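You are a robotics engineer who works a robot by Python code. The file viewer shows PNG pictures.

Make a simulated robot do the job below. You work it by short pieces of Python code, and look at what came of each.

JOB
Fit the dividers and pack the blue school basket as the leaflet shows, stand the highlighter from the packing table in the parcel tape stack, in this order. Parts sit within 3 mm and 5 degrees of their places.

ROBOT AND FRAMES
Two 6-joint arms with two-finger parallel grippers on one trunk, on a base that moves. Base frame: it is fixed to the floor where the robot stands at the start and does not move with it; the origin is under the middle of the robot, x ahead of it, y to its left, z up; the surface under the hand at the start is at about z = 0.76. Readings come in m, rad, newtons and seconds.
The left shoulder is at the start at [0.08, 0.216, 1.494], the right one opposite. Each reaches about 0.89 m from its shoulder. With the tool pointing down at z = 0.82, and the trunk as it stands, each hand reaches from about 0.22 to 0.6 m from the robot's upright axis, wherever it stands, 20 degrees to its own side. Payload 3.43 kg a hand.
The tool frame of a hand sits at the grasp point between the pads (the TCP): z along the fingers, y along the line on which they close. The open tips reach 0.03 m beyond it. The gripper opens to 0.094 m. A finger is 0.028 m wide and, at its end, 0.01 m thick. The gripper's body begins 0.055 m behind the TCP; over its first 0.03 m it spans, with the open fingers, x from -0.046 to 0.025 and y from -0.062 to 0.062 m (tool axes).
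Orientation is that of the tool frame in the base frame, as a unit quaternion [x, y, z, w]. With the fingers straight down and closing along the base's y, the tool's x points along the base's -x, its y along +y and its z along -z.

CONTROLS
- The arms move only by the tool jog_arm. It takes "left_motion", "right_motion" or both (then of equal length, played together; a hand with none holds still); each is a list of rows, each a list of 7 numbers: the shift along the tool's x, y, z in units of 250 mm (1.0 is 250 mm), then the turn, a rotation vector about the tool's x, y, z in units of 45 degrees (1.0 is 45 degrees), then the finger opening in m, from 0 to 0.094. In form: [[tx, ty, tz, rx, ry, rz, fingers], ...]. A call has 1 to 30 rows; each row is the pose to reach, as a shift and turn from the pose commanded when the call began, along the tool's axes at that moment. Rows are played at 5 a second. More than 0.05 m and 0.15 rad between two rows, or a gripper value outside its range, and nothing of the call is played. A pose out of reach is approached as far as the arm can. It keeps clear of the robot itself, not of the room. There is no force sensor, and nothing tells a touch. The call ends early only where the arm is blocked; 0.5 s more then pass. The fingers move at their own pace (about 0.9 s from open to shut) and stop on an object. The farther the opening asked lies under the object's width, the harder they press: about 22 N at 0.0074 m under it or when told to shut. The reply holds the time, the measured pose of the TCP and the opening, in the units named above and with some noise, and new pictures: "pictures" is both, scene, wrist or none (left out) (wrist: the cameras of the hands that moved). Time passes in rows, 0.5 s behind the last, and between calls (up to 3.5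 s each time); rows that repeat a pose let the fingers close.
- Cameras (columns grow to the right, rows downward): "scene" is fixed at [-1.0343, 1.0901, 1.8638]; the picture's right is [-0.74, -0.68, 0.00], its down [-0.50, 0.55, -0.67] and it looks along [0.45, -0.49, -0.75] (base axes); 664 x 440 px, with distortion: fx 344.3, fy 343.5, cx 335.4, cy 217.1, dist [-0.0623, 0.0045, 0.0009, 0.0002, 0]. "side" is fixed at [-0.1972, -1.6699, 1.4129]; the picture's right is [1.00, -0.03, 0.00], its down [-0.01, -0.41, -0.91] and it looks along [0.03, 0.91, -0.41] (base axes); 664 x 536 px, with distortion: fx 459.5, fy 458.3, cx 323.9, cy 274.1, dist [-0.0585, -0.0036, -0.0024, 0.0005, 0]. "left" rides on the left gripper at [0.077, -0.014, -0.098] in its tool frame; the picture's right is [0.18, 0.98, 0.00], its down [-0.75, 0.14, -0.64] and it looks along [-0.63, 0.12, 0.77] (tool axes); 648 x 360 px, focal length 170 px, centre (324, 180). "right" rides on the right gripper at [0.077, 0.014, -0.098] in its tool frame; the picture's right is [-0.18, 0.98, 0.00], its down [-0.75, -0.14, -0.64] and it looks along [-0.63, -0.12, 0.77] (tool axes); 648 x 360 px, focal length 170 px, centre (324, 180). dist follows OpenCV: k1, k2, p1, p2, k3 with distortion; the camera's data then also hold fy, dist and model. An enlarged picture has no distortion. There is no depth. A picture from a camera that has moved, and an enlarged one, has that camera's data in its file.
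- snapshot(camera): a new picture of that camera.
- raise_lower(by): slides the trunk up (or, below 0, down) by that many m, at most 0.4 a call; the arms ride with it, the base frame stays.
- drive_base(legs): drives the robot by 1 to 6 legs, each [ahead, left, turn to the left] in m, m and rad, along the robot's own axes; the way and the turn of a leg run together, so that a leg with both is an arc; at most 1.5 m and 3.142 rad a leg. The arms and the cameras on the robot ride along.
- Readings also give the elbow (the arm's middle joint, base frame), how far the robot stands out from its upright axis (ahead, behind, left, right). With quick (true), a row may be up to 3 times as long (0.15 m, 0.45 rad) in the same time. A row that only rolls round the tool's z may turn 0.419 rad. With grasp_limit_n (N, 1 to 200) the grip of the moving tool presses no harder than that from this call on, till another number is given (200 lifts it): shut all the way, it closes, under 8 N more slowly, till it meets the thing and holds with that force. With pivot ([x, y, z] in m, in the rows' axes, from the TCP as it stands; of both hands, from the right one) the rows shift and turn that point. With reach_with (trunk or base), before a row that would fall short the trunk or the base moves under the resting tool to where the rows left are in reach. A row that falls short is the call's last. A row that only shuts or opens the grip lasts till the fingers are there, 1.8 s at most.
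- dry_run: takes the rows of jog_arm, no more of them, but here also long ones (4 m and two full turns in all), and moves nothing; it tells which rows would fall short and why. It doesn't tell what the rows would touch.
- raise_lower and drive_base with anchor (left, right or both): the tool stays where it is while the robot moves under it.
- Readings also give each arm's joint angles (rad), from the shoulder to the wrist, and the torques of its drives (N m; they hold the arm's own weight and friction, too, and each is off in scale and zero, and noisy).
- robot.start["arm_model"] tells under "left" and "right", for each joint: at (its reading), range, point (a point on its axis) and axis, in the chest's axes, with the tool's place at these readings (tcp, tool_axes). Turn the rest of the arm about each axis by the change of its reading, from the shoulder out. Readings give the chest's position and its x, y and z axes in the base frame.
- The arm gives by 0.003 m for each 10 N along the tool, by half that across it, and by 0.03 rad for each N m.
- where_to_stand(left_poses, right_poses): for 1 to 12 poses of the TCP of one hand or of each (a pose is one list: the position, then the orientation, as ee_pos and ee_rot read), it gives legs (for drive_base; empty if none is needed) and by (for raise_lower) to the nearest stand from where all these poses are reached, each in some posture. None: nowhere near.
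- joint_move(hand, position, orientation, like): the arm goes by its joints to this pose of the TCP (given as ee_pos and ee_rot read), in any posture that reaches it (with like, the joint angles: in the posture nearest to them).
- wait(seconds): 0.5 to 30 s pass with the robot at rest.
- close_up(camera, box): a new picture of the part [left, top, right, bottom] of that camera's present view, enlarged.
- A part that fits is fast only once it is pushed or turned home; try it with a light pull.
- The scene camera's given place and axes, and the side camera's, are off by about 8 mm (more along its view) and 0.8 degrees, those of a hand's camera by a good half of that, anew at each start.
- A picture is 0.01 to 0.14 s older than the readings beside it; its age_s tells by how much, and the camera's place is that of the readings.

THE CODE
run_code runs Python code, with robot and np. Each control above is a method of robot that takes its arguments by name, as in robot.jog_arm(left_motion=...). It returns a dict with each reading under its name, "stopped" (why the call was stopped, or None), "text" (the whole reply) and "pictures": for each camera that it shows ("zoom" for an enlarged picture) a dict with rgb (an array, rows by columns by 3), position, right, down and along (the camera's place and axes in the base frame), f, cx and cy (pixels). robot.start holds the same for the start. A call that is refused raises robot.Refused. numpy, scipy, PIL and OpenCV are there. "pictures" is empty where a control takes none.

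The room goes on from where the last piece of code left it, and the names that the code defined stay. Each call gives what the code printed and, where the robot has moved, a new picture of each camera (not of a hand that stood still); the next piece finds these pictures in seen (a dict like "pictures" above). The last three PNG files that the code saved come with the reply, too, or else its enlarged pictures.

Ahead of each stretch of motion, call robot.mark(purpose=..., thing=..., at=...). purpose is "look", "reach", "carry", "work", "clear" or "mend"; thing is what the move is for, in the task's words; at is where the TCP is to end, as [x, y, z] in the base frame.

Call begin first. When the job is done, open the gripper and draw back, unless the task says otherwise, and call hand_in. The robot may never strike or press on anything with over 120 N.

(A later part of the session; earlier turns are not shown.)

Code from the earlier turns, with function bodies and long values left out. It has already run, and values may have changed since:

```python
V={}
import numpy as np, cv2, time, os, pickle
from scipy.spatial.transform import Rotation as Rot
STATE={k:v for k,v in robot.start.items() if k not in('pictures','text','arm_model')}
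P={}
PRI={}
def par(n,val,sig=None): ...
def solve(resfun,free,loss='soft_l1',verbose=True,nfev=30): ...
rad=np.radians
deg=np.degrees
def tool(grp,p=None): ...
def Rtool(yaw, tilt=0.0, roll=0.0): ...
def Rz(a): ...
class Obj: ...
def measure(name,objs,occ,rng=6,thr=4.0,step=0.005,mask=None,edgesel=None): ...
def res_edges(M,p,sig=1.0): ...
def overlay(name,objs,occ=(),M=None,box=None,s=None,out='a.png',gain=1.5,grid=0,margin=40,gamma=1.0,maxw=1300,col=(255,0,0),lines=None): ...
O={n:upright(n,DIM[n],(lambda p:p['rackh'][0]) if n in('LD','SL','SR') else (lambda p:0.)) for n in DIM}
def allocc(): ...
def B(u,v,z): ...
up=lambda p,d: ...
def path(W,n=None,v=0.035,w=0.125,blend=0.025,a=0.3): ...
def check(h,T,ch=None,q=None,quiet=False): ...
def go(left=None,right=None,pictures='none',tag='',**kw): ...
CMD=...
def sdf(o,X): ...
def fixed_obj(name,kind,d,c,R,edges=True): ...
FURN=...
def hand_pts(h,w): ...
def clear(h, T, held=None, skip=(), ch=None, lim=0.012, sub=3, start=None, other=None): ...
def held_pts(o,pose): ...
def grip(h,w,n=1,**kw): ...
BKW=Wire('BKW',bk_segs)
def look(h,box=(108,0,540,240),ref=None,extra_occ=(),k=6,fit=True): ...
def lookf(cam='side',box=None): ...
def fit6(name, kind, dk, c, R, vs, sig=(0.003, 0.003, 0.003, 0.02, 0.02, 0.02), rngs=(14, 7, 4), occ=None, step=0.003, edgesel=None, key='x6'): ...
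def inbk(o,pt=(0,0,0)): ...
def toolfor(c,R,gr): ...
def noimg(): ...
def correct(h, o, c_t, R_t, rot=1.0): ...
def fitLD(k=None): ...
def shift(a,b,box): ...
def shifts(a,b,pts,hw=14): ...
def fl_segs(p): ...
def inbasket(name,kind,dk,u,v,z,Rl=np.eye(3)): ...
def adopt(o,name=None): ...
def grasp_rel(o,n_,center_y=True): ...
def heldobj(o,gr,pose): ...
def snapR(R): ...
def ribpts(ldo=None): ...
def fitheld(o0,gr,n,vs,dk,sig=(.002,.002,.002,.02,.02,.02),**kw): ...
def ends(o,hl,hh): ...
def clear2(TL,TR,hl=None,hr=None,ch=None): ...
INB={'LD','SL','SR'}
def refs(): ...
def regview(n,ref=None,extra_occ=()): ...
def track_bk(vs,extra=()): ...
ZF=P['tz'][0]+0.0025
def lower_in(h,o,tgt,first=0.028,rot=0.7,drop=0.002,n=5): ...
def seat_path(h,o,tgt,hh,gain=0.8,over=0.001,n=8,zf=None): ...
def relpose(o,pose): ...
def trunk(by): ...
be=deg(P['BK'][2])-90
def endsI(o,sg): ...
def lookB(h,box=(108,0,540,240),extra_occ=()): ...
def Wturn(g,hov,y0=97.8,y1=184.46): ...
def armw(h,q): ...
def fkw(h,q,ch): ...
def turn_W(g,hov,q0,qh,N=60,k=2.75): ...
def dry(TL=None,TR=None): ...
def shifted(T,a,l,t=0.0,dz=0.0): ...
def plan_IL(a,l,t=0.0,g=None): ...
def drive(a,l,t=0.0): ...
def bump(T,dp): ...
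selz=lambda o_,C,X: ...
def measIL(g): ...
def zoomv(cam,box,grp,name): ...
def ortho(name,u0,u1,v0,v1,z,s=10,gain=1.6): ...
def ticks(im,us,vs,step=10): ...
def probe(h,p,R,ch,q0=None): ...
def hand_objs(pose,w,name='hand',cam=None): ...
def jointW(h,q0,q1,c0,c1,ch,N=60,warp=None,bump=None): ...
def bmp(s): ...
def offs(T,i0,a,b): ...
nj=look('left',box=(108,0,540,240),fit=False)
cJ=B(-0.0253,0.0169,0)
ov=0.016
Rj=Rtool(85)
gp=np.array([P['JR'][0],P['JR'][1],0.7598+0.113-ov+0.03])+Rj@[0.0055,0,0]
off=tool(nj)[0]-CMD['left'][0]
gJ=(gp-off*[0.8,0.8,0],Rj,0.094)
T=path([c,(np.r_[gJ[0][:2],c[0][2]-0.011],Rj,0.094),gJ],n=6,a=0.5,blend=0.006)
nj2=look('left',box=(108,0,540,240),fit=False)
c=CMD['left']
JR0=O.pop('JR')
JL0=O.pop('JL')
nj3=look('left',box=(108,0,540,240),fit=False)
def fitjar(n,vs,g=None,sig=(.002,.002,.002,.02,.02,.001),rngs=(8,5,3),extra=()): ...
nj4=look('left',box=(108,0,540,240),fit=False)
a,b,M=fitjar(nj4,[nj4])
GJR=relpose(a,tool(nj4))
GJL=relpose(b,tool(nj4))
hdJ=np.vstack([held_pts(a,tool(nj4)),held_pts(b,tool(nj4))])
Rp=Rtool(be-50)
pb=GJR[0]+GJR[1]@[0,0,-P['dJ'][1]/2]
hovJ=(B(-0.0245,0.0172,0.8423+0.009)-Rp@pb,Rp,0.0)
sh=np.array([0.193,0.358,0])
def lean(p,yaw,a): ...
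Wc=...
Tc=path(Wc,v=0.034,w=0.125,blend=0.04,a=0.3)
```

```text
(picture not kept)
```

```python
go(left=Tc,tag='jar over')
def measJ():
    n=look('left',box=(108,0,540,240),fit=False);s=lookf('side',(480,170,570,262))
    hj=[heldobj(JR0,GJR,tool(n)),heldobj(JL0,GJL,tool(n))]
    regview(n,ref=refs()+[O[k] for k in('PB','NB','IL','IR','SL','LD')],extra_occ=hj)
    a,b,M=fitjar(n,[n,s],sig=(.0015,.0015,.003,.02,.02,.001))
    for n_,f in((n,'a.png'),(s,'b.png')): overlay(n_,[a,b,BKW]+[O[k] for k in('PB','NB','IL','IR','SL','LD','SR')],occ=allocc()+[a,b],M=[m for m in M if m[0]==n_],out=f,gain=1.4)
    return a,b,n,s
a,b,nj5,sj5=measJ()
```

```text
left t 138.0 pos [0.6663, 0.1522, 0.9778] err [ 1.  -1.1 -1.4] [ 0.   0.  -3.6] w 0.0835 chest z 1.418
>> left joints allow a turn about the tool's z of: [2.618, -3.316]
L94 cam-vs-ee [-0.5 -0.1 -1.4] [0.5 1.4 1.1]
L94 pts 351 med px 0.81 vw [ 0.2 -0.7  0.   1.  -2.9  1.3] tool-cmd [ 0.9 -1.9 -2.1] [ 1.2 -2.2 -1.8]
[('L94', 91, 1.26), ('L94', 107, 0.29), ('S95', 90, 0.38), ('S95', 67, 0.36)] shift [-0.2 -0.7  0.5 -6.4  3.5 -0. ] sd [0.  0.  0.1 0.7 0.6 1. ]
lid in tool [-4.6 -0.1 21.2] bottom [-25.3  16.6  90. ] top [-25.2  16.3 202.9]
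at 138 s; pictures: scene, left, side, a.png, b.png
```

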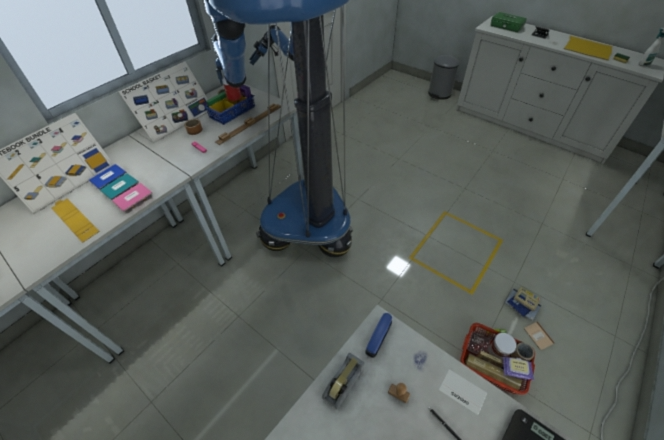

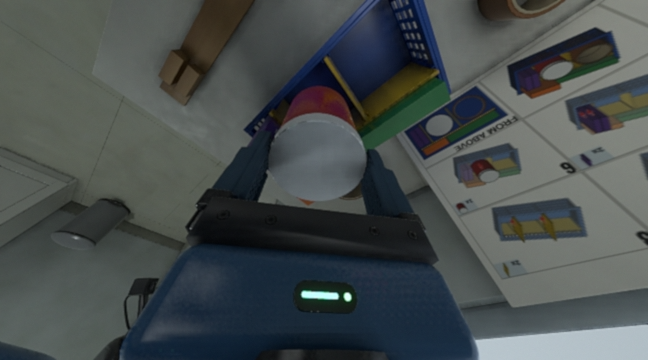

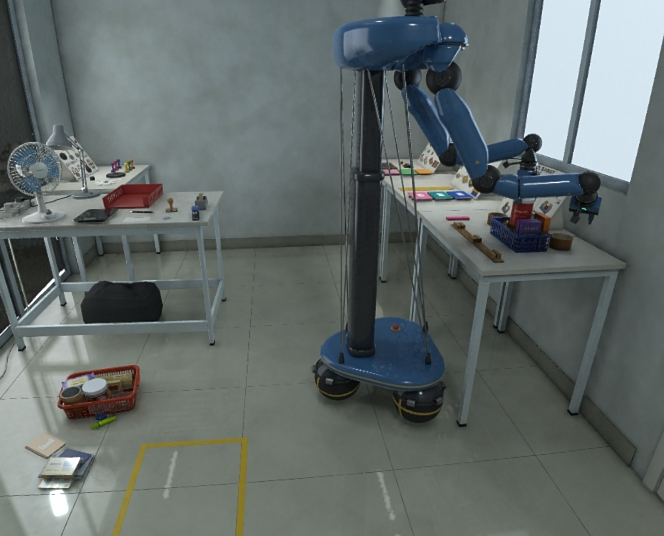

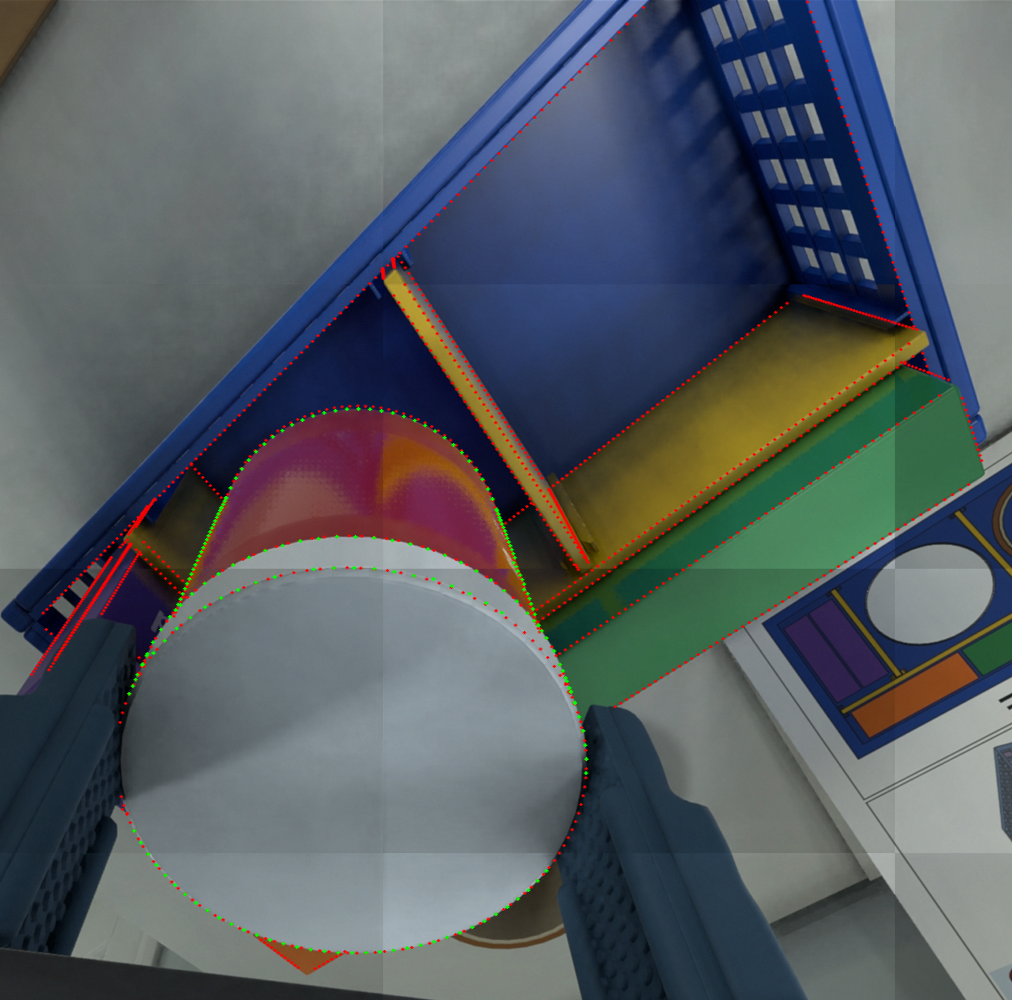

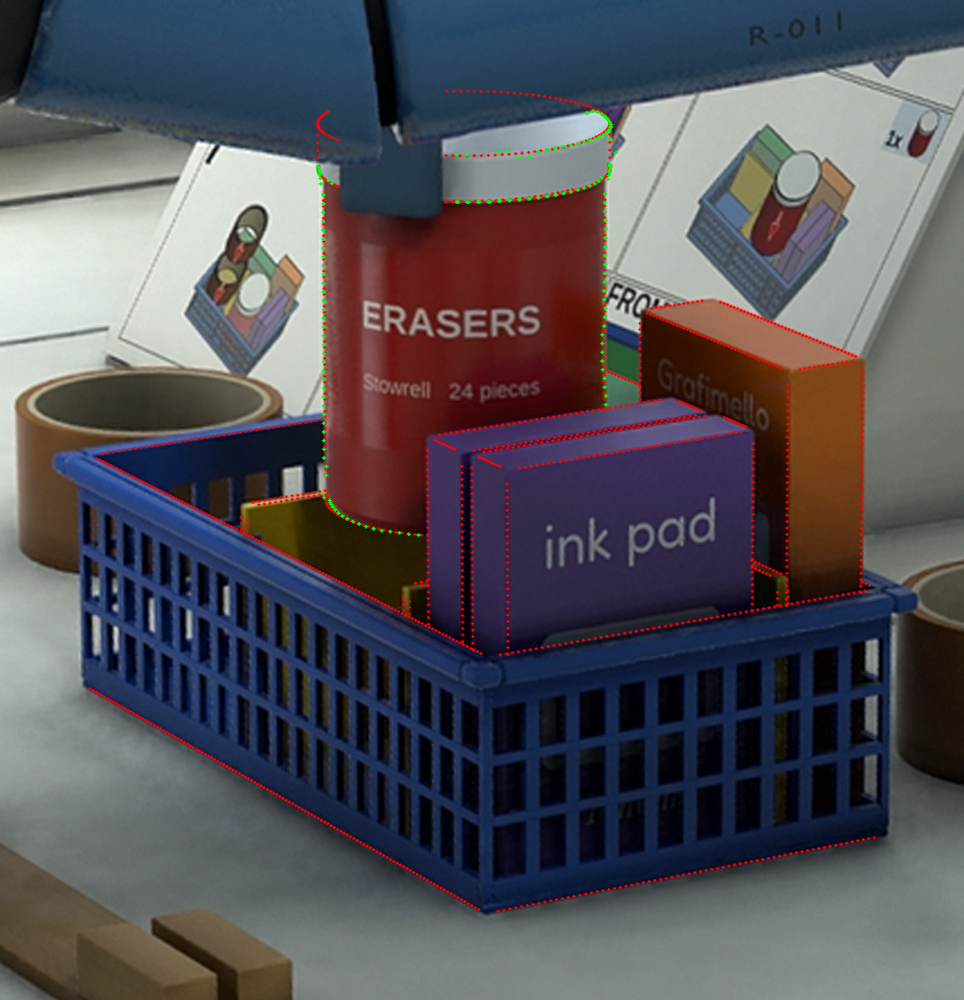

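```python
GJR=relpose(a,tool(nj5));GJL=relpose(b,tool(nj5))
c=CMD['left'];d=B(-0.0253,0.0171,ZF-0.0012)-(a.posef(P)[0]-a.posef(P)[1][:,2]*P['dJ'][1]/2);print(d)
e=(c[0]+d,c[1],0.0)
s=np.array([.03,.10,.21,.35,.5,.64,.76,.86,.925,.965,.988,1.0]);T=[(c[0]+d*x,c[1],0.0) for x in s]
clear('left',T,held=hdJ,lim=0.008);print(STATE['left_joint torques'])
go(left=T,tag='jar set');print(STATE['left_joint torques'])
a,b,nj6,sj6=measJ()
```

```text
[-0.0005 -0.     -0.0887]
left 12 rows; joint margin 0.11 ik err 0.0000 max step 0.04 end [-28  26  68   0 -94 -22]
   {('held', 'SL'): (5.0, 12.0), ('held', 'SR'): (6.8, 2.3), ('held', 'LD'): (7.8, 2.0), ('held', 'wl'): (6.3, 12.0), ('held', 'rl'): (6.5, 11.3), ('held', 'table'): (2.3, 12.0)}
[-0.87, 20.17, 0.41, 8.92, 0.09, 0.04, 0.12]
left t 140.9 pos [0.6655, 0.1522, 0.8909] err [ 0.7 -1.1  0.4] [ 1.1 -2.6 -3.6] w 0.0835 chest z 1.418
>> left joints allow a turn about the tool's z of: [2.618, -3.316]
[-0.1, 19.49, 0.3, 8.96, 0.17, 0.02, 0.03]
L96 cam-vs-ee [ 1.3 -0.5 -1.4] [1.4 3.1 1.3]
L96 pts 227 med px 1.04 vw [-0.3 -0.4  0.3  0.2  0.2  0.9] tool-cmd [ 1.  -1.7 -0. ] [ 2.  -0.9 -2. ]
[('L96', 77, 0.72), ('L96', 106, 0.39), ('S97', 12, 0.44), ('S97', 35, 0.33)] shift [-0.  -0.2  0.2 -2.8  0.3 -0. ] sd [0.  0.1 0.1 0.8 0.6 1. ]
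lid in tool [-4.5 -0.  21.1] bottom [-24.7  17.4   3.5] top [-24.9  16.7 116.4]
at 141 s; pictures: scene, left, side, a.png, b.png
```

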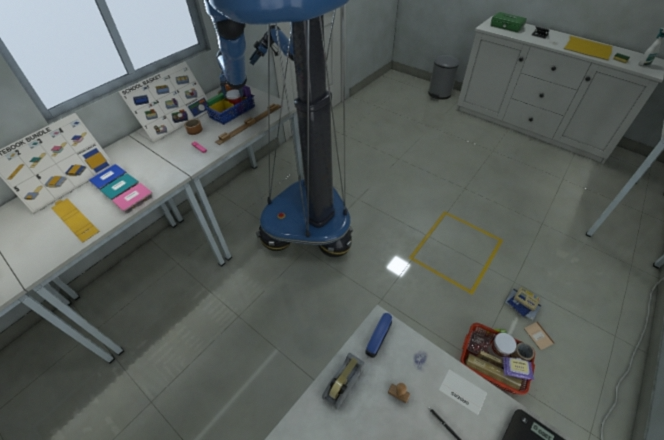

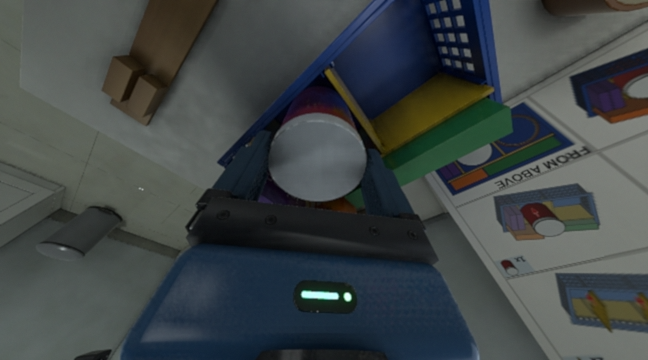

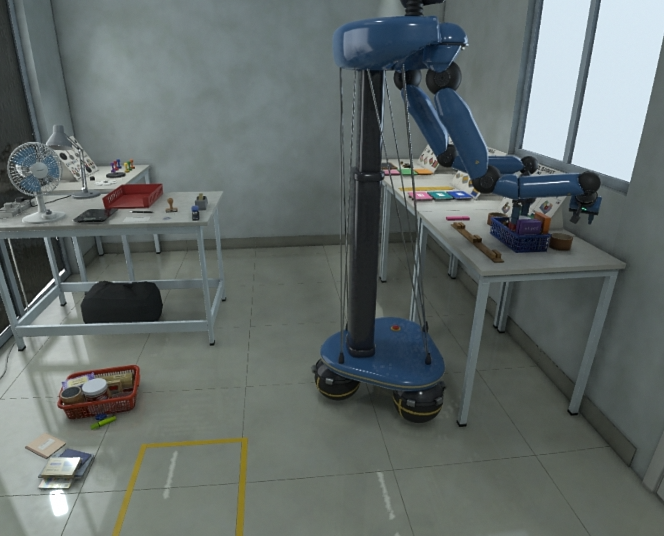

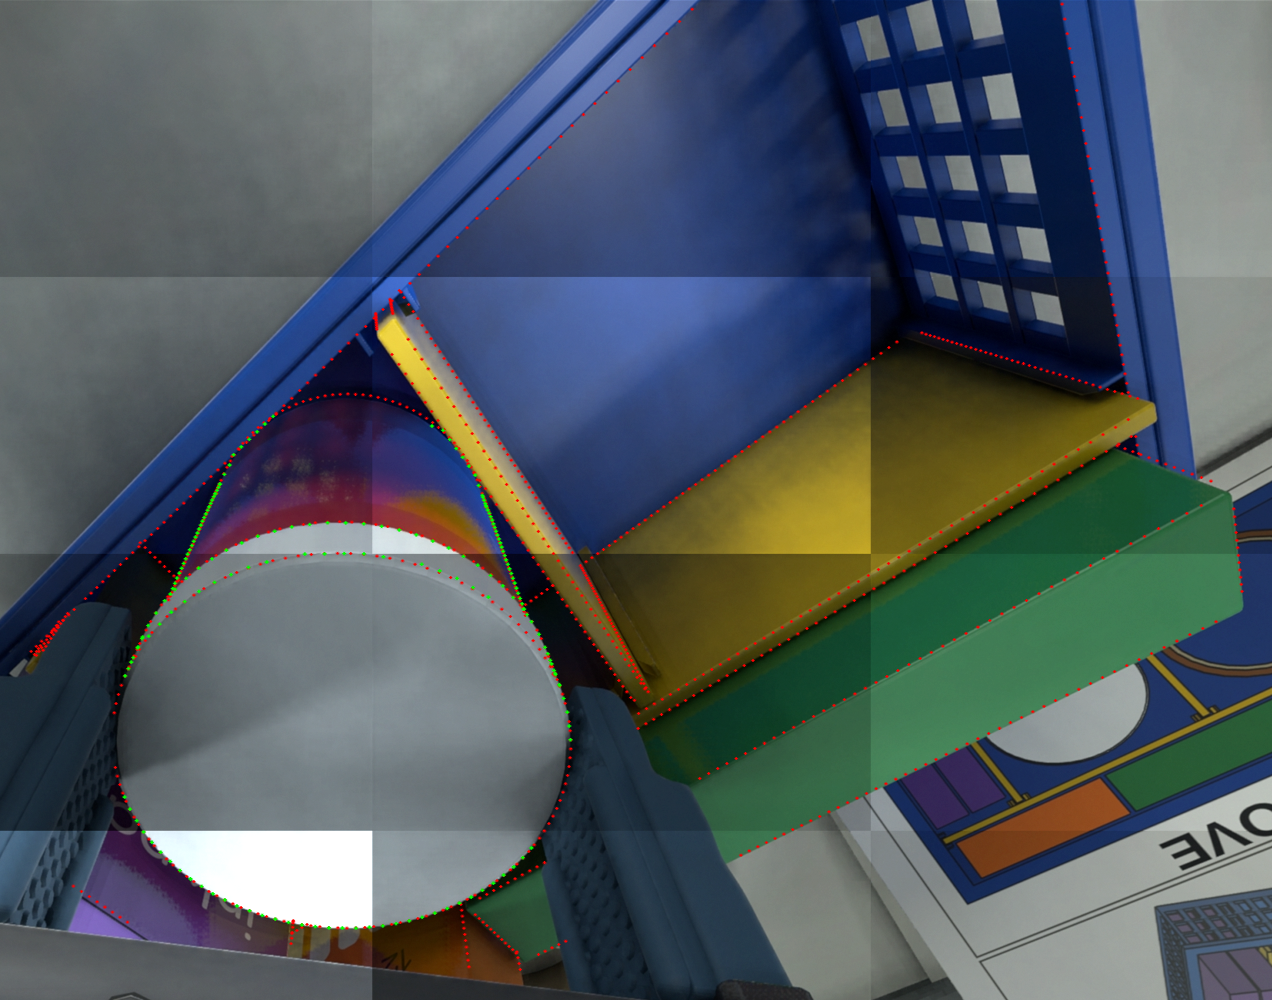

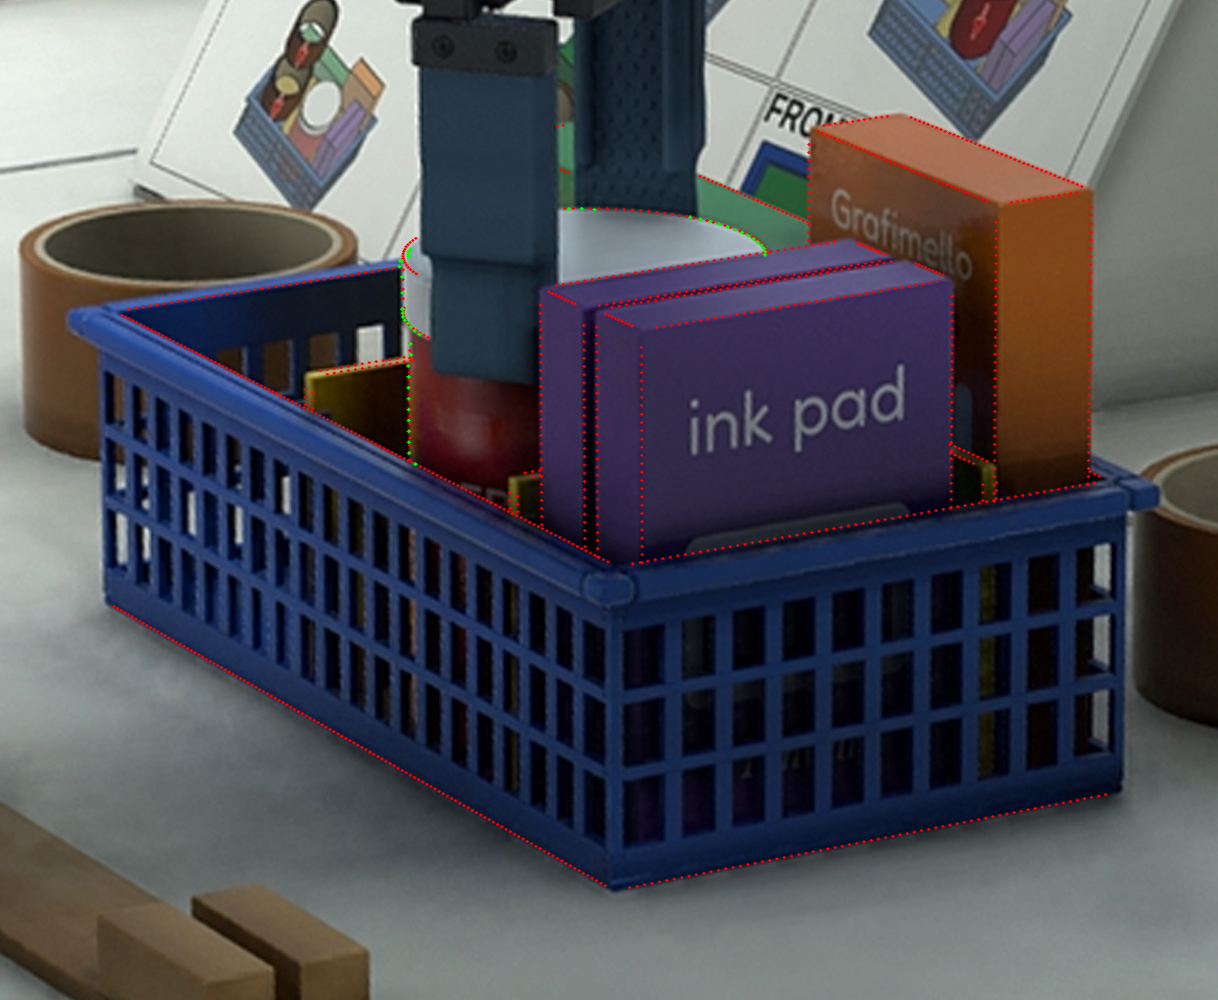

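```python
O['JR']=inbasket('JR','cyl','dJ',-0.0247,0.0174,0.0025+P['dJ'][1]/2);O['JL']=inbasket('JL','cyl','dJL',-0.0247,0.0174,0.0025+P['dJ'][1]+P['dJL'][1]/2);INB|={'JR','JL'}
c=CMD['left'];s0=(up(c[0],-0.0012),c[1],0.0);s1=(s0[0],c[1],0.0905)
go(left=[s0],tag='jar seat')
e=(up(c[0],0.05),c[1],0.0905);T=path([s1,e],n=5,a=0.5)
clear('left',T,start=s1,lim=0.008)
robot.mark(purpose='clear',thing='jar of erasers',at=[float(x) for x in e[0]])
grip('left',0.0905);assert STATE['left_width']>0.088
go(left=T,tag='jar clear')
n7=look('left',box=(108,0,540,240),fit=False);s7=lookf('side',(480,170,570,262))
regview(n7,ref=refs()+[O[k] for k in('PB','NB','IL','IR','SL','LD')])
for n_,f in((n7,'a.png'),(s7,'b.png')): overlay(n_,[BKW]+[O[k] for k in('PB','NB','IL','IR','SL','LD','SR','JR','JL')],occ=allocc(),out=f,gain=1.4)
cc,RR=O['JL'].posef(P);oj,M=fit6('JL','cyl','dJL',cc,RR,[n7,s7],sig=(.002,.002,.0005,.001,.001,.001),rngs=(8,5,3));print(inbk(oj).round(1))
```

```text
left t 141.1 pos [0.6658, 0.1522, 0.8908] err [ 1.  -1.1  1.5] [ 1.1 -2.6 -3.6] w 0.0835 chest z 1.4181
>> left joints allow a turn about the tool's z of: [2.618, -3.316]
left 5 rows; joint margin 0.21 ik err 0.0000 max step 0.04 end [ -28   27   76    0 -103  -22]
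   {('finger', 'NB'): (4.7, 0.3), ('finger', 'IL'): (6.3, 0.3), ('finger', 'JR'): (3.6, 0.3), ('finger', 'JL'): (2.1, 0.3)}
left t 142.1 pos [0.6667, 0.1511, 0.8885] err [ 1.9 -2.2 -0.8] [ 1.1 -2.6 -3.6] w 0.0909 chest z 1.418
>> left joints allow a turn about the tool's z of: [2.618, -3.316]
left t 143.7 pos [0.6657, 0.1511, 0.9385] err [ 0.9 -2.2 -2. ] [ 1.1 -2.6 -3.6] w 0.0909 chest z 1.418
>> left joints allow a turn about the tool's z of: [2.618, -3.316]
L98 cam-vs-ee [0.8 1.7 0.5] [0.4 1.6 2.9]
L98 pts 373 med px 0.98 vw [-0.8 -0.1  0.3  2.  -2.3  0.4] tool-cmd [ 0.5 -1.4 -1.5] [ 3.3 -4.1 -1.8]
JL [('L98', 86, 0.23), ('S99', 62, 0.32)] shift [-0.1 -0.8  0.5 -0.3 -0.2 -0. ] sd [0.  0.1 0.1 0.9 0.9 1. ]
[-24.8  16.6 109.2]
at 144 s; pictures: scene, left, side, a.png, b.png
```

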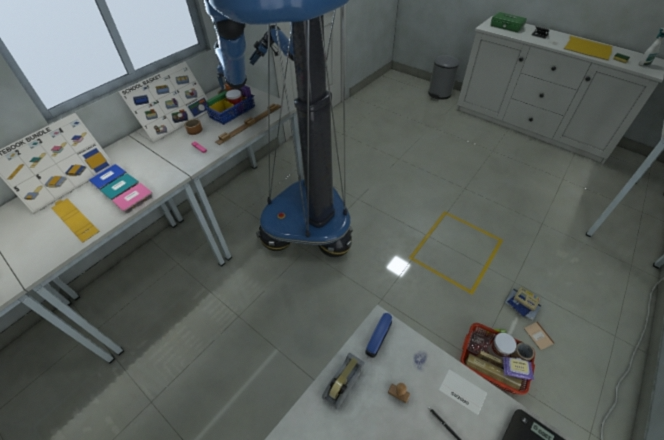

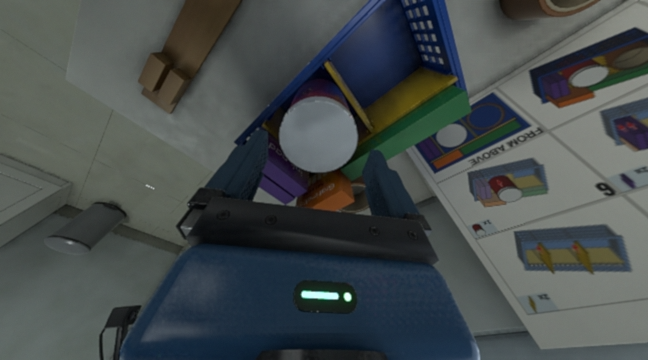

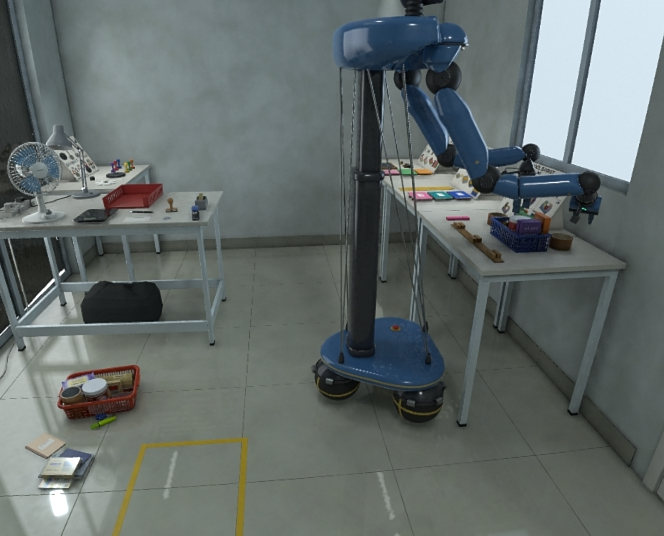

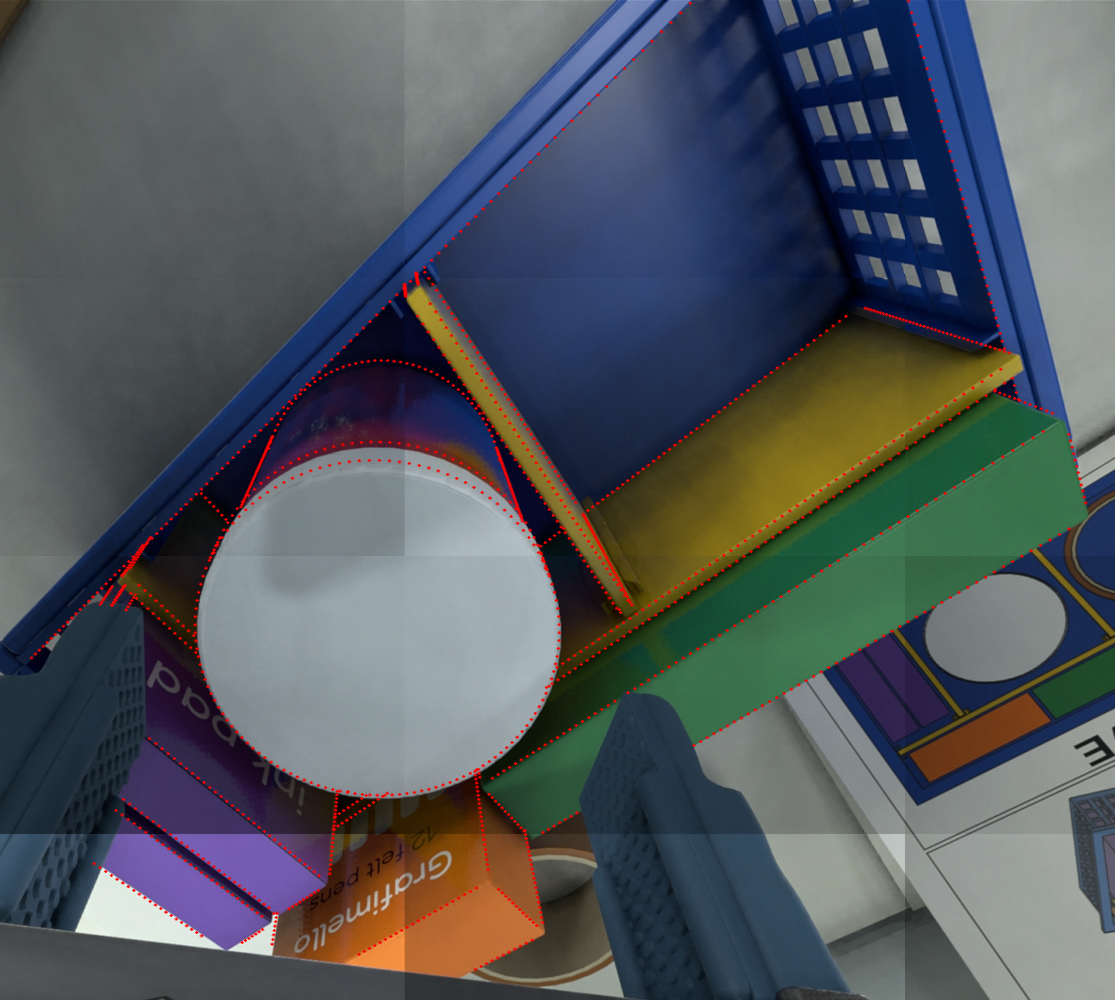

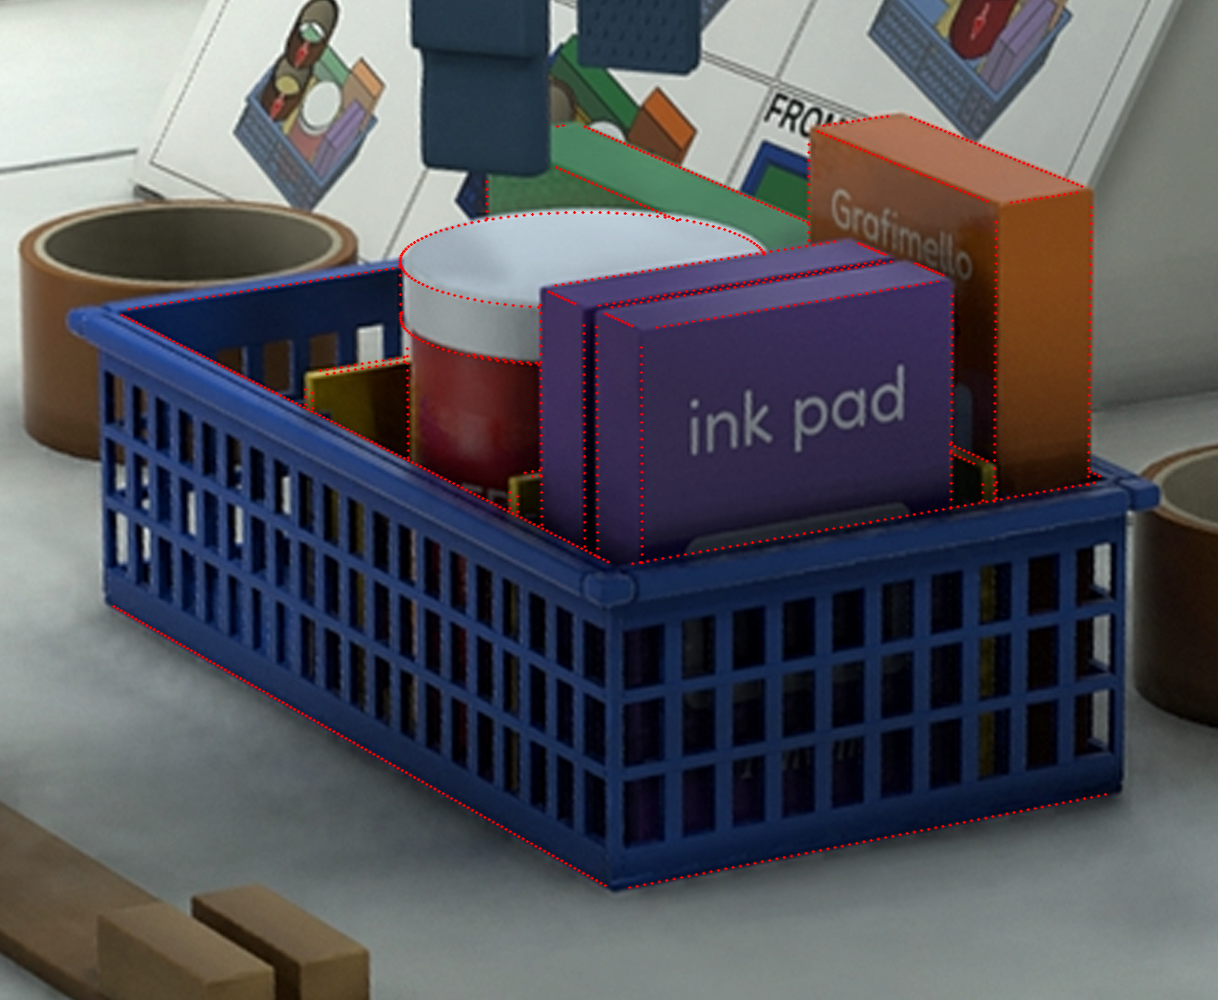

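```python
O['JR']=inbasket('JR','cyl','dJ',-0.0248,0.0167,0.0028+P['dJ'][1]/2);O['JL']=inbasket('JL','cyl','dJL',-0.0248,0.0167,0.0028+P['dJ'][1]+P['dJL'][1]/2)
d=Rz(0.083)@np.array([0.08,0.109,0])
for h in CMD:
    c=CMD[h];m=9
    for s in np.linspace(0,1,11):
        X=c[0]+s*d+np.vstack(hand_pts(h,c[2]))@c[1].T;m=min(m,min(sdf(o_,X).min() for o_ in list(O.values())+FURN))
    print(h,round(m*1000))
robot.mark(purpose='reach',thing='parcel tape rolls',at=[float(P['TL'][0]),float(P['TL'][1]),0.82])
r=drive(0.08,0.109)
```

```text
right 89
left 26
t 145.6 [0.1329 0.1357 1.418  0.0834] -> [0.2065 0.253  1.4196 0.0854] [0.2001, 0.2526, 0.089] [('right', array([ 0.4, -2.4, -3.1]), array([ 0.1, -3.6, -2. ]), 0.0385), ('left', array([-0.4, -3.3, -2.7]), array([-2.1,  5.2, -1.2]), 0.0909)]
at 146 s; pictures: scene, right, left, side
```

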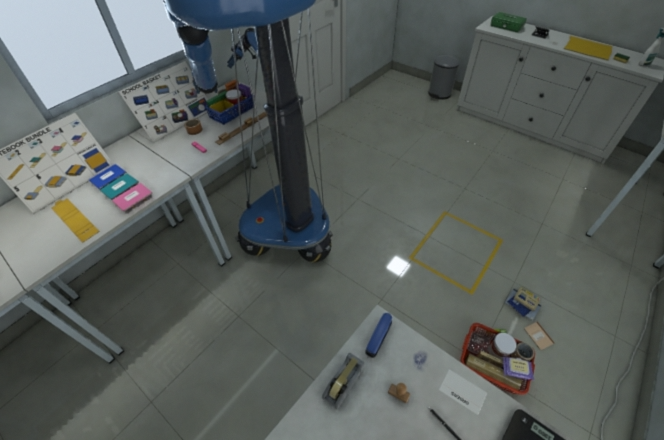

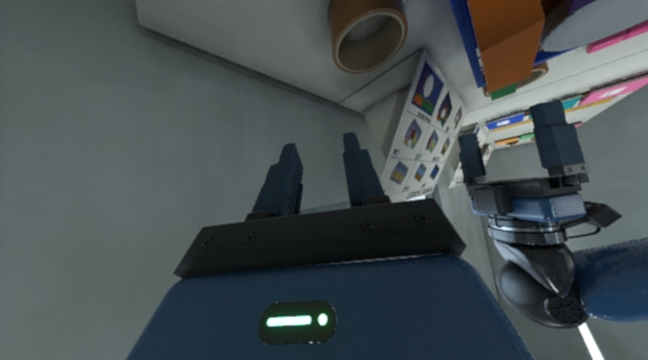

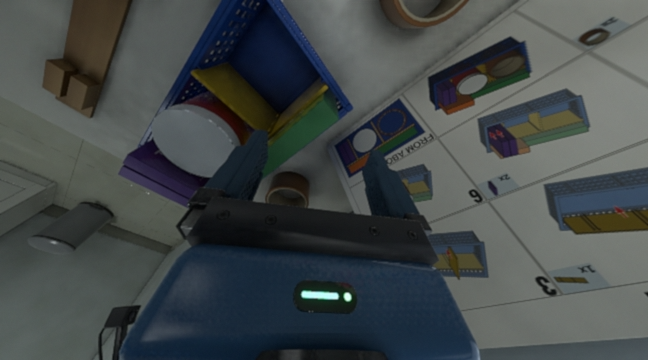

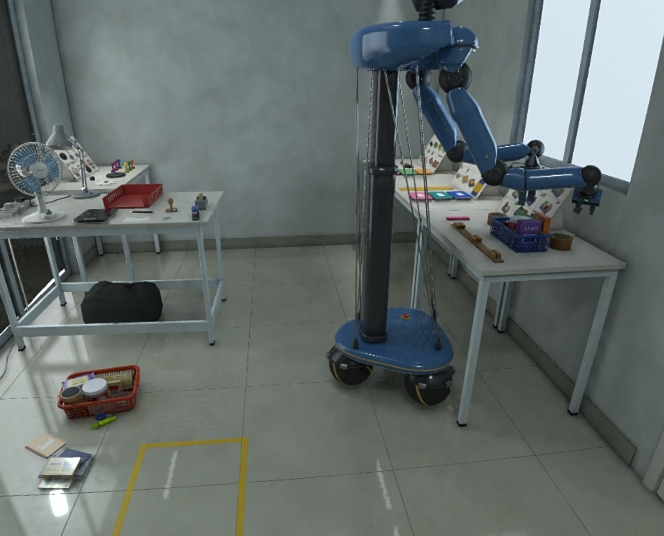

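```python
print(STATE['chest position'],STATE['chest axes'])
inb=lambda:[O[k] for k in('PB','NB','IL','IR','SL','LD','JL') if k in O]
def look2(h,box,ref,extra=()):
    n=look(h,box=box,fit=False);PRI['vw_'+n]=(np.zeros(6),np.array([.003]*3+[.003]*3))
    for rng in(25,):
        M=measure(n,ref,allocc()+list(extra),rng=rng,step=0.005);solve(lambda p:res_edges(M,p,8),['vw_'+n],loss='cauchy',verbose=False)
    regview(n,ref=ref,extra_occ=extra);return n
nl=look2('left',(108,0,540,240),refs()+inb());nr=look2('right',(216,0,648,180),refs()+inb())
for n_,f in((nl,'a.png'),(nr,'b.png')): overlay(n_,refs()+inb(),occ=allocc(),out=f,gain=1.4)
```

```text
[0.2065, 0.253, 1.4196] [[0.9964, 0.0853, -0.0014], [-0.0853, 0.9964, -0.0012], [0.0013, 0.0013, 1.0]]
L100 cam-vs-ee [ 1.2 -0.1 -1.5] [-0.  -1.6 -1.3]
L100 pts 510 med px 0.85 vw [-1.4 -0.9  0.3  3.2 -6.1 -0.7] tool-cmd [-1.2 -4.2 -3.3] [ 1.1 -1.7 -2.6]
R101 cam-vs-ee [-0.3  0.6 -0.4] [ 1.   3.5 -0.3]
R101 pts 376 med px 0.64 vw [-2.  -2.2 -0.5  2.6 -5.7 -2.3] tool-cmd [-1.8 -4.3 -3.8] [ 3.2 -7.6 -4.4]
at 146 s; pictures: a.png, b.png
```

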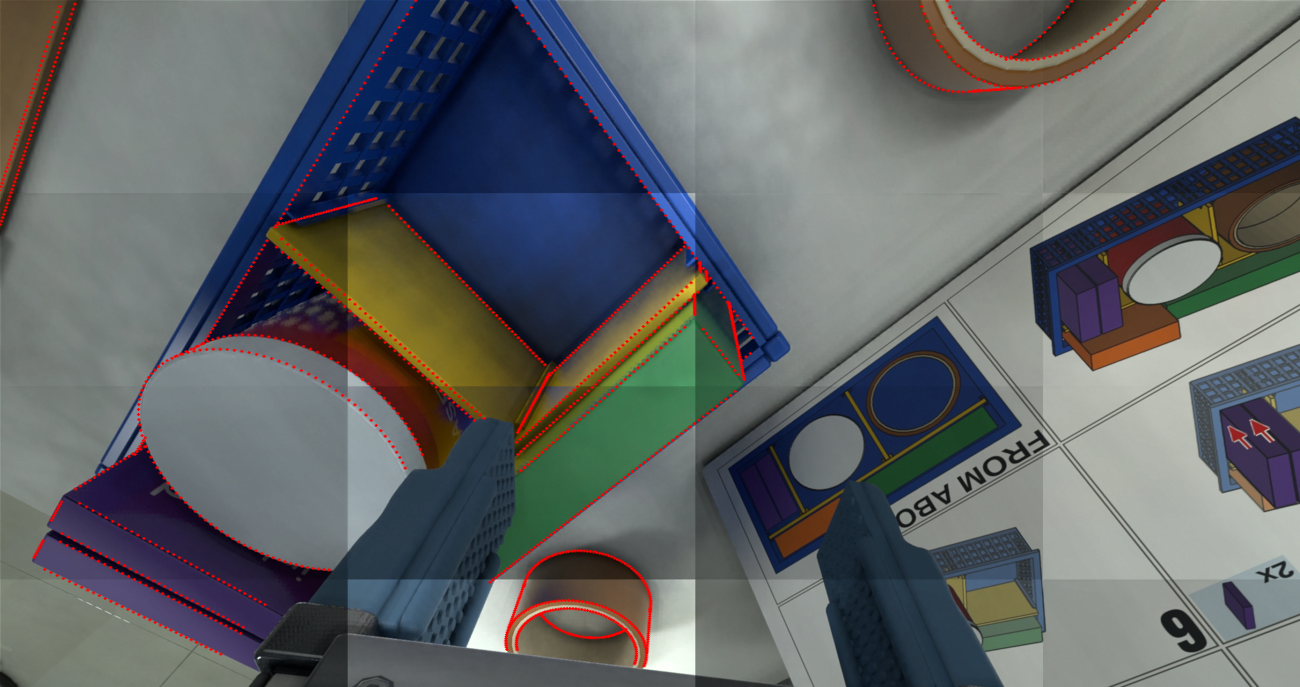

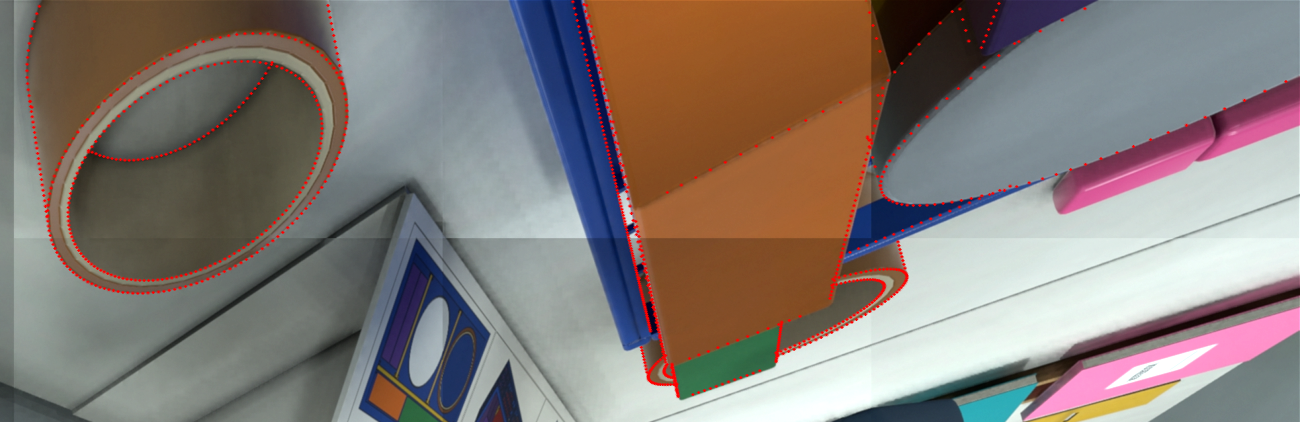

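```python
for h in CMD: CMD[h]=(CMD[h][0]+[-0.0022,-0.0030,-0.0018],CMD[h][1],CMD[h][2])
STATE['chest position']=[0.2043,0.2505,1.418]
zT=0.7598+0.0478+0.03-0.018
gTL=(np.r_[P['TL'],zT]+[-0.001,0.0005,0.0005],Rtool(be),0.03);gTR=(np.r_[P['TR'],zT]+[0,0.0,0.0005],Rtool(75),0.03)
cl,cr=CMD['left'],CMD['right']
TLp=path([cl,(np.array([0.705,0.375,0.915]),Rtool(-12),0.03),(up(gTL[0],0.052),gTL[1],0.03),gTL],n=14,blend=0.02,a=0.4)
TRp=path([cr,(np.array([0.848,0.075,0.92]),Rtool(69,-13),0.03),(up(gTR[0],0.048),gTR[1],0.03),gTR],n=14,blend=0.02,a=0.4)
clear('left',TLp,other=gTR,lim=0.02);clear('right',TRp,other=gTL,lim=0.02);clear2(TLp,TRp)
print(np.array([t[0] for t in TLp]).round(3)[-6:].tolist());print(np.array([t[0] for t in TRp]).round(3)[-6:].tolist())
tx=dry(TLp,TRp);print(tx);noimg()
```

```text
left 14 rows; joint margin 0.19 ik err 0.0000 max step 0.06 end [-10  12  77   0 -88  10]
   {('finger', 'TL'): (4.9, 14.0)}
right 14 rows; joint margin 0.41 ik err 0.0000 max step 0.12 end [ -2  38  34   0 -72 -68]
   {('finger', 'TR'): (5.3, 14.0)}
between the arms, mm: [201, 205, 210, 215, 221, 228, 233, 238, 237, 235, 233, 233, 234, 235]
[[0.698, 0.401, 0.896], [0.692, 0.421, 0.881], [0.689, 0.433, 0.862], [0.689, 0.434, 0.843], [0.689, 0.434, 0.829], [0.689, 0.434, 0.82]]
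[[0.846, 0.087, 0.902], [0.845, 0.099, 0.882], [0.843, 0.107, 0.861], [0.843, 0.108, 0.843], [0.843, 0.108, 0.829], [0.843, 0.108, 0.82]]
every row is in reach
at 146 s; pictures: scene, side, none.png
```

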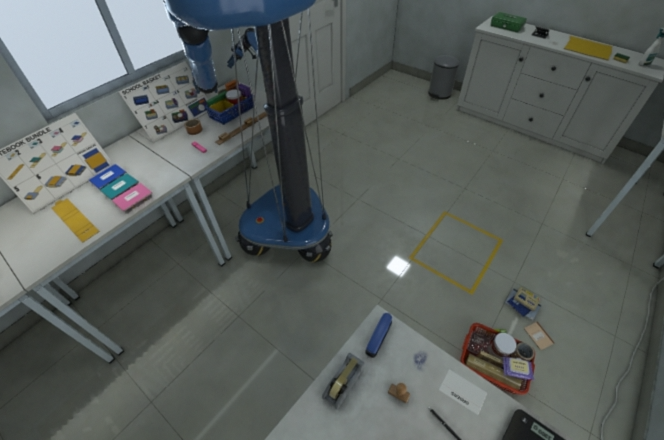

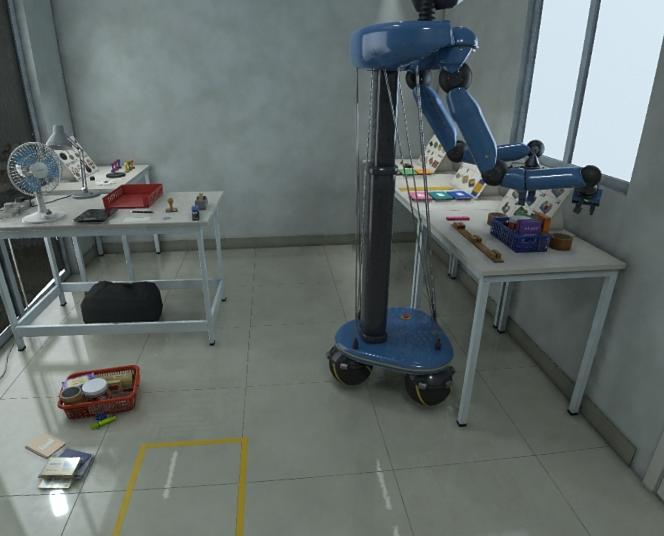

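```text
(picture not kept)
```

```python
go(left=TLp,right=TRp,tag='tapes in')
ntl=look2('left',(108,0,540,240),[O['TL'],BKW]);ntr=look2('right',(108,0,540,240),[O['TR'],O['PB'],BKW])
for k,n_,f in(('TL',ntl,'a.png'),('TR',ntr,'b.png')):
    print(k,'in tool',(relpose(O[k],tool(n_))[0]*1000).round(1));overlay(n_,[O[k]],occ=allocc(),M=V[n_]['M'][:1],out=f,gain=1.5,margin=200)
```

```text
left t 149.0 pos [0.6906, 0.4312, 0.8184] err [ 1.9 -2.6 -1.7] [-4.  -0.2 -5. ] w 0.0298 chest z 1.419
right t 149.0 pos [0.8454, 0.1064, 0.8192] err [ 2.2 -2.  -0.9] [ 0.5 -7.2 -9.2] w 0.0297 chest z 1.419
>> left joints allow a turn about the tool's z of: [3.142, -2.793]
>> right joints allow a turn about the tool's z of: [4.189, -1.745]
L102 cam-vs-ee [ 0.2  0.8 -0.7] [1.8 4.  2.9]
L102 pts 136 med px 0.59 vw [ 0.   0.8  0.6 -1.6  0.1  0.9] tool-cmd [ 2.  -1.4 -1.4] [-4.7  1.9 -2.7]
R103 cam-vs-ee [1.  0.2 0.4] [-1.8 -0.2  2.1]
R103 pts 190 med px 0.96 vw [-0.3  0.3  0.4 -3.   2.9  3.6] tool-cmd [ 2.4 -1.6 -0.3] [-3.4 -4.4 -4.6]
TL in tool [ 0.9  1.2 35. ]
TR in tool [-1.   2.9 36. ]
at 149 s; pictures: scene, right, left, side, a.png, b.png
```

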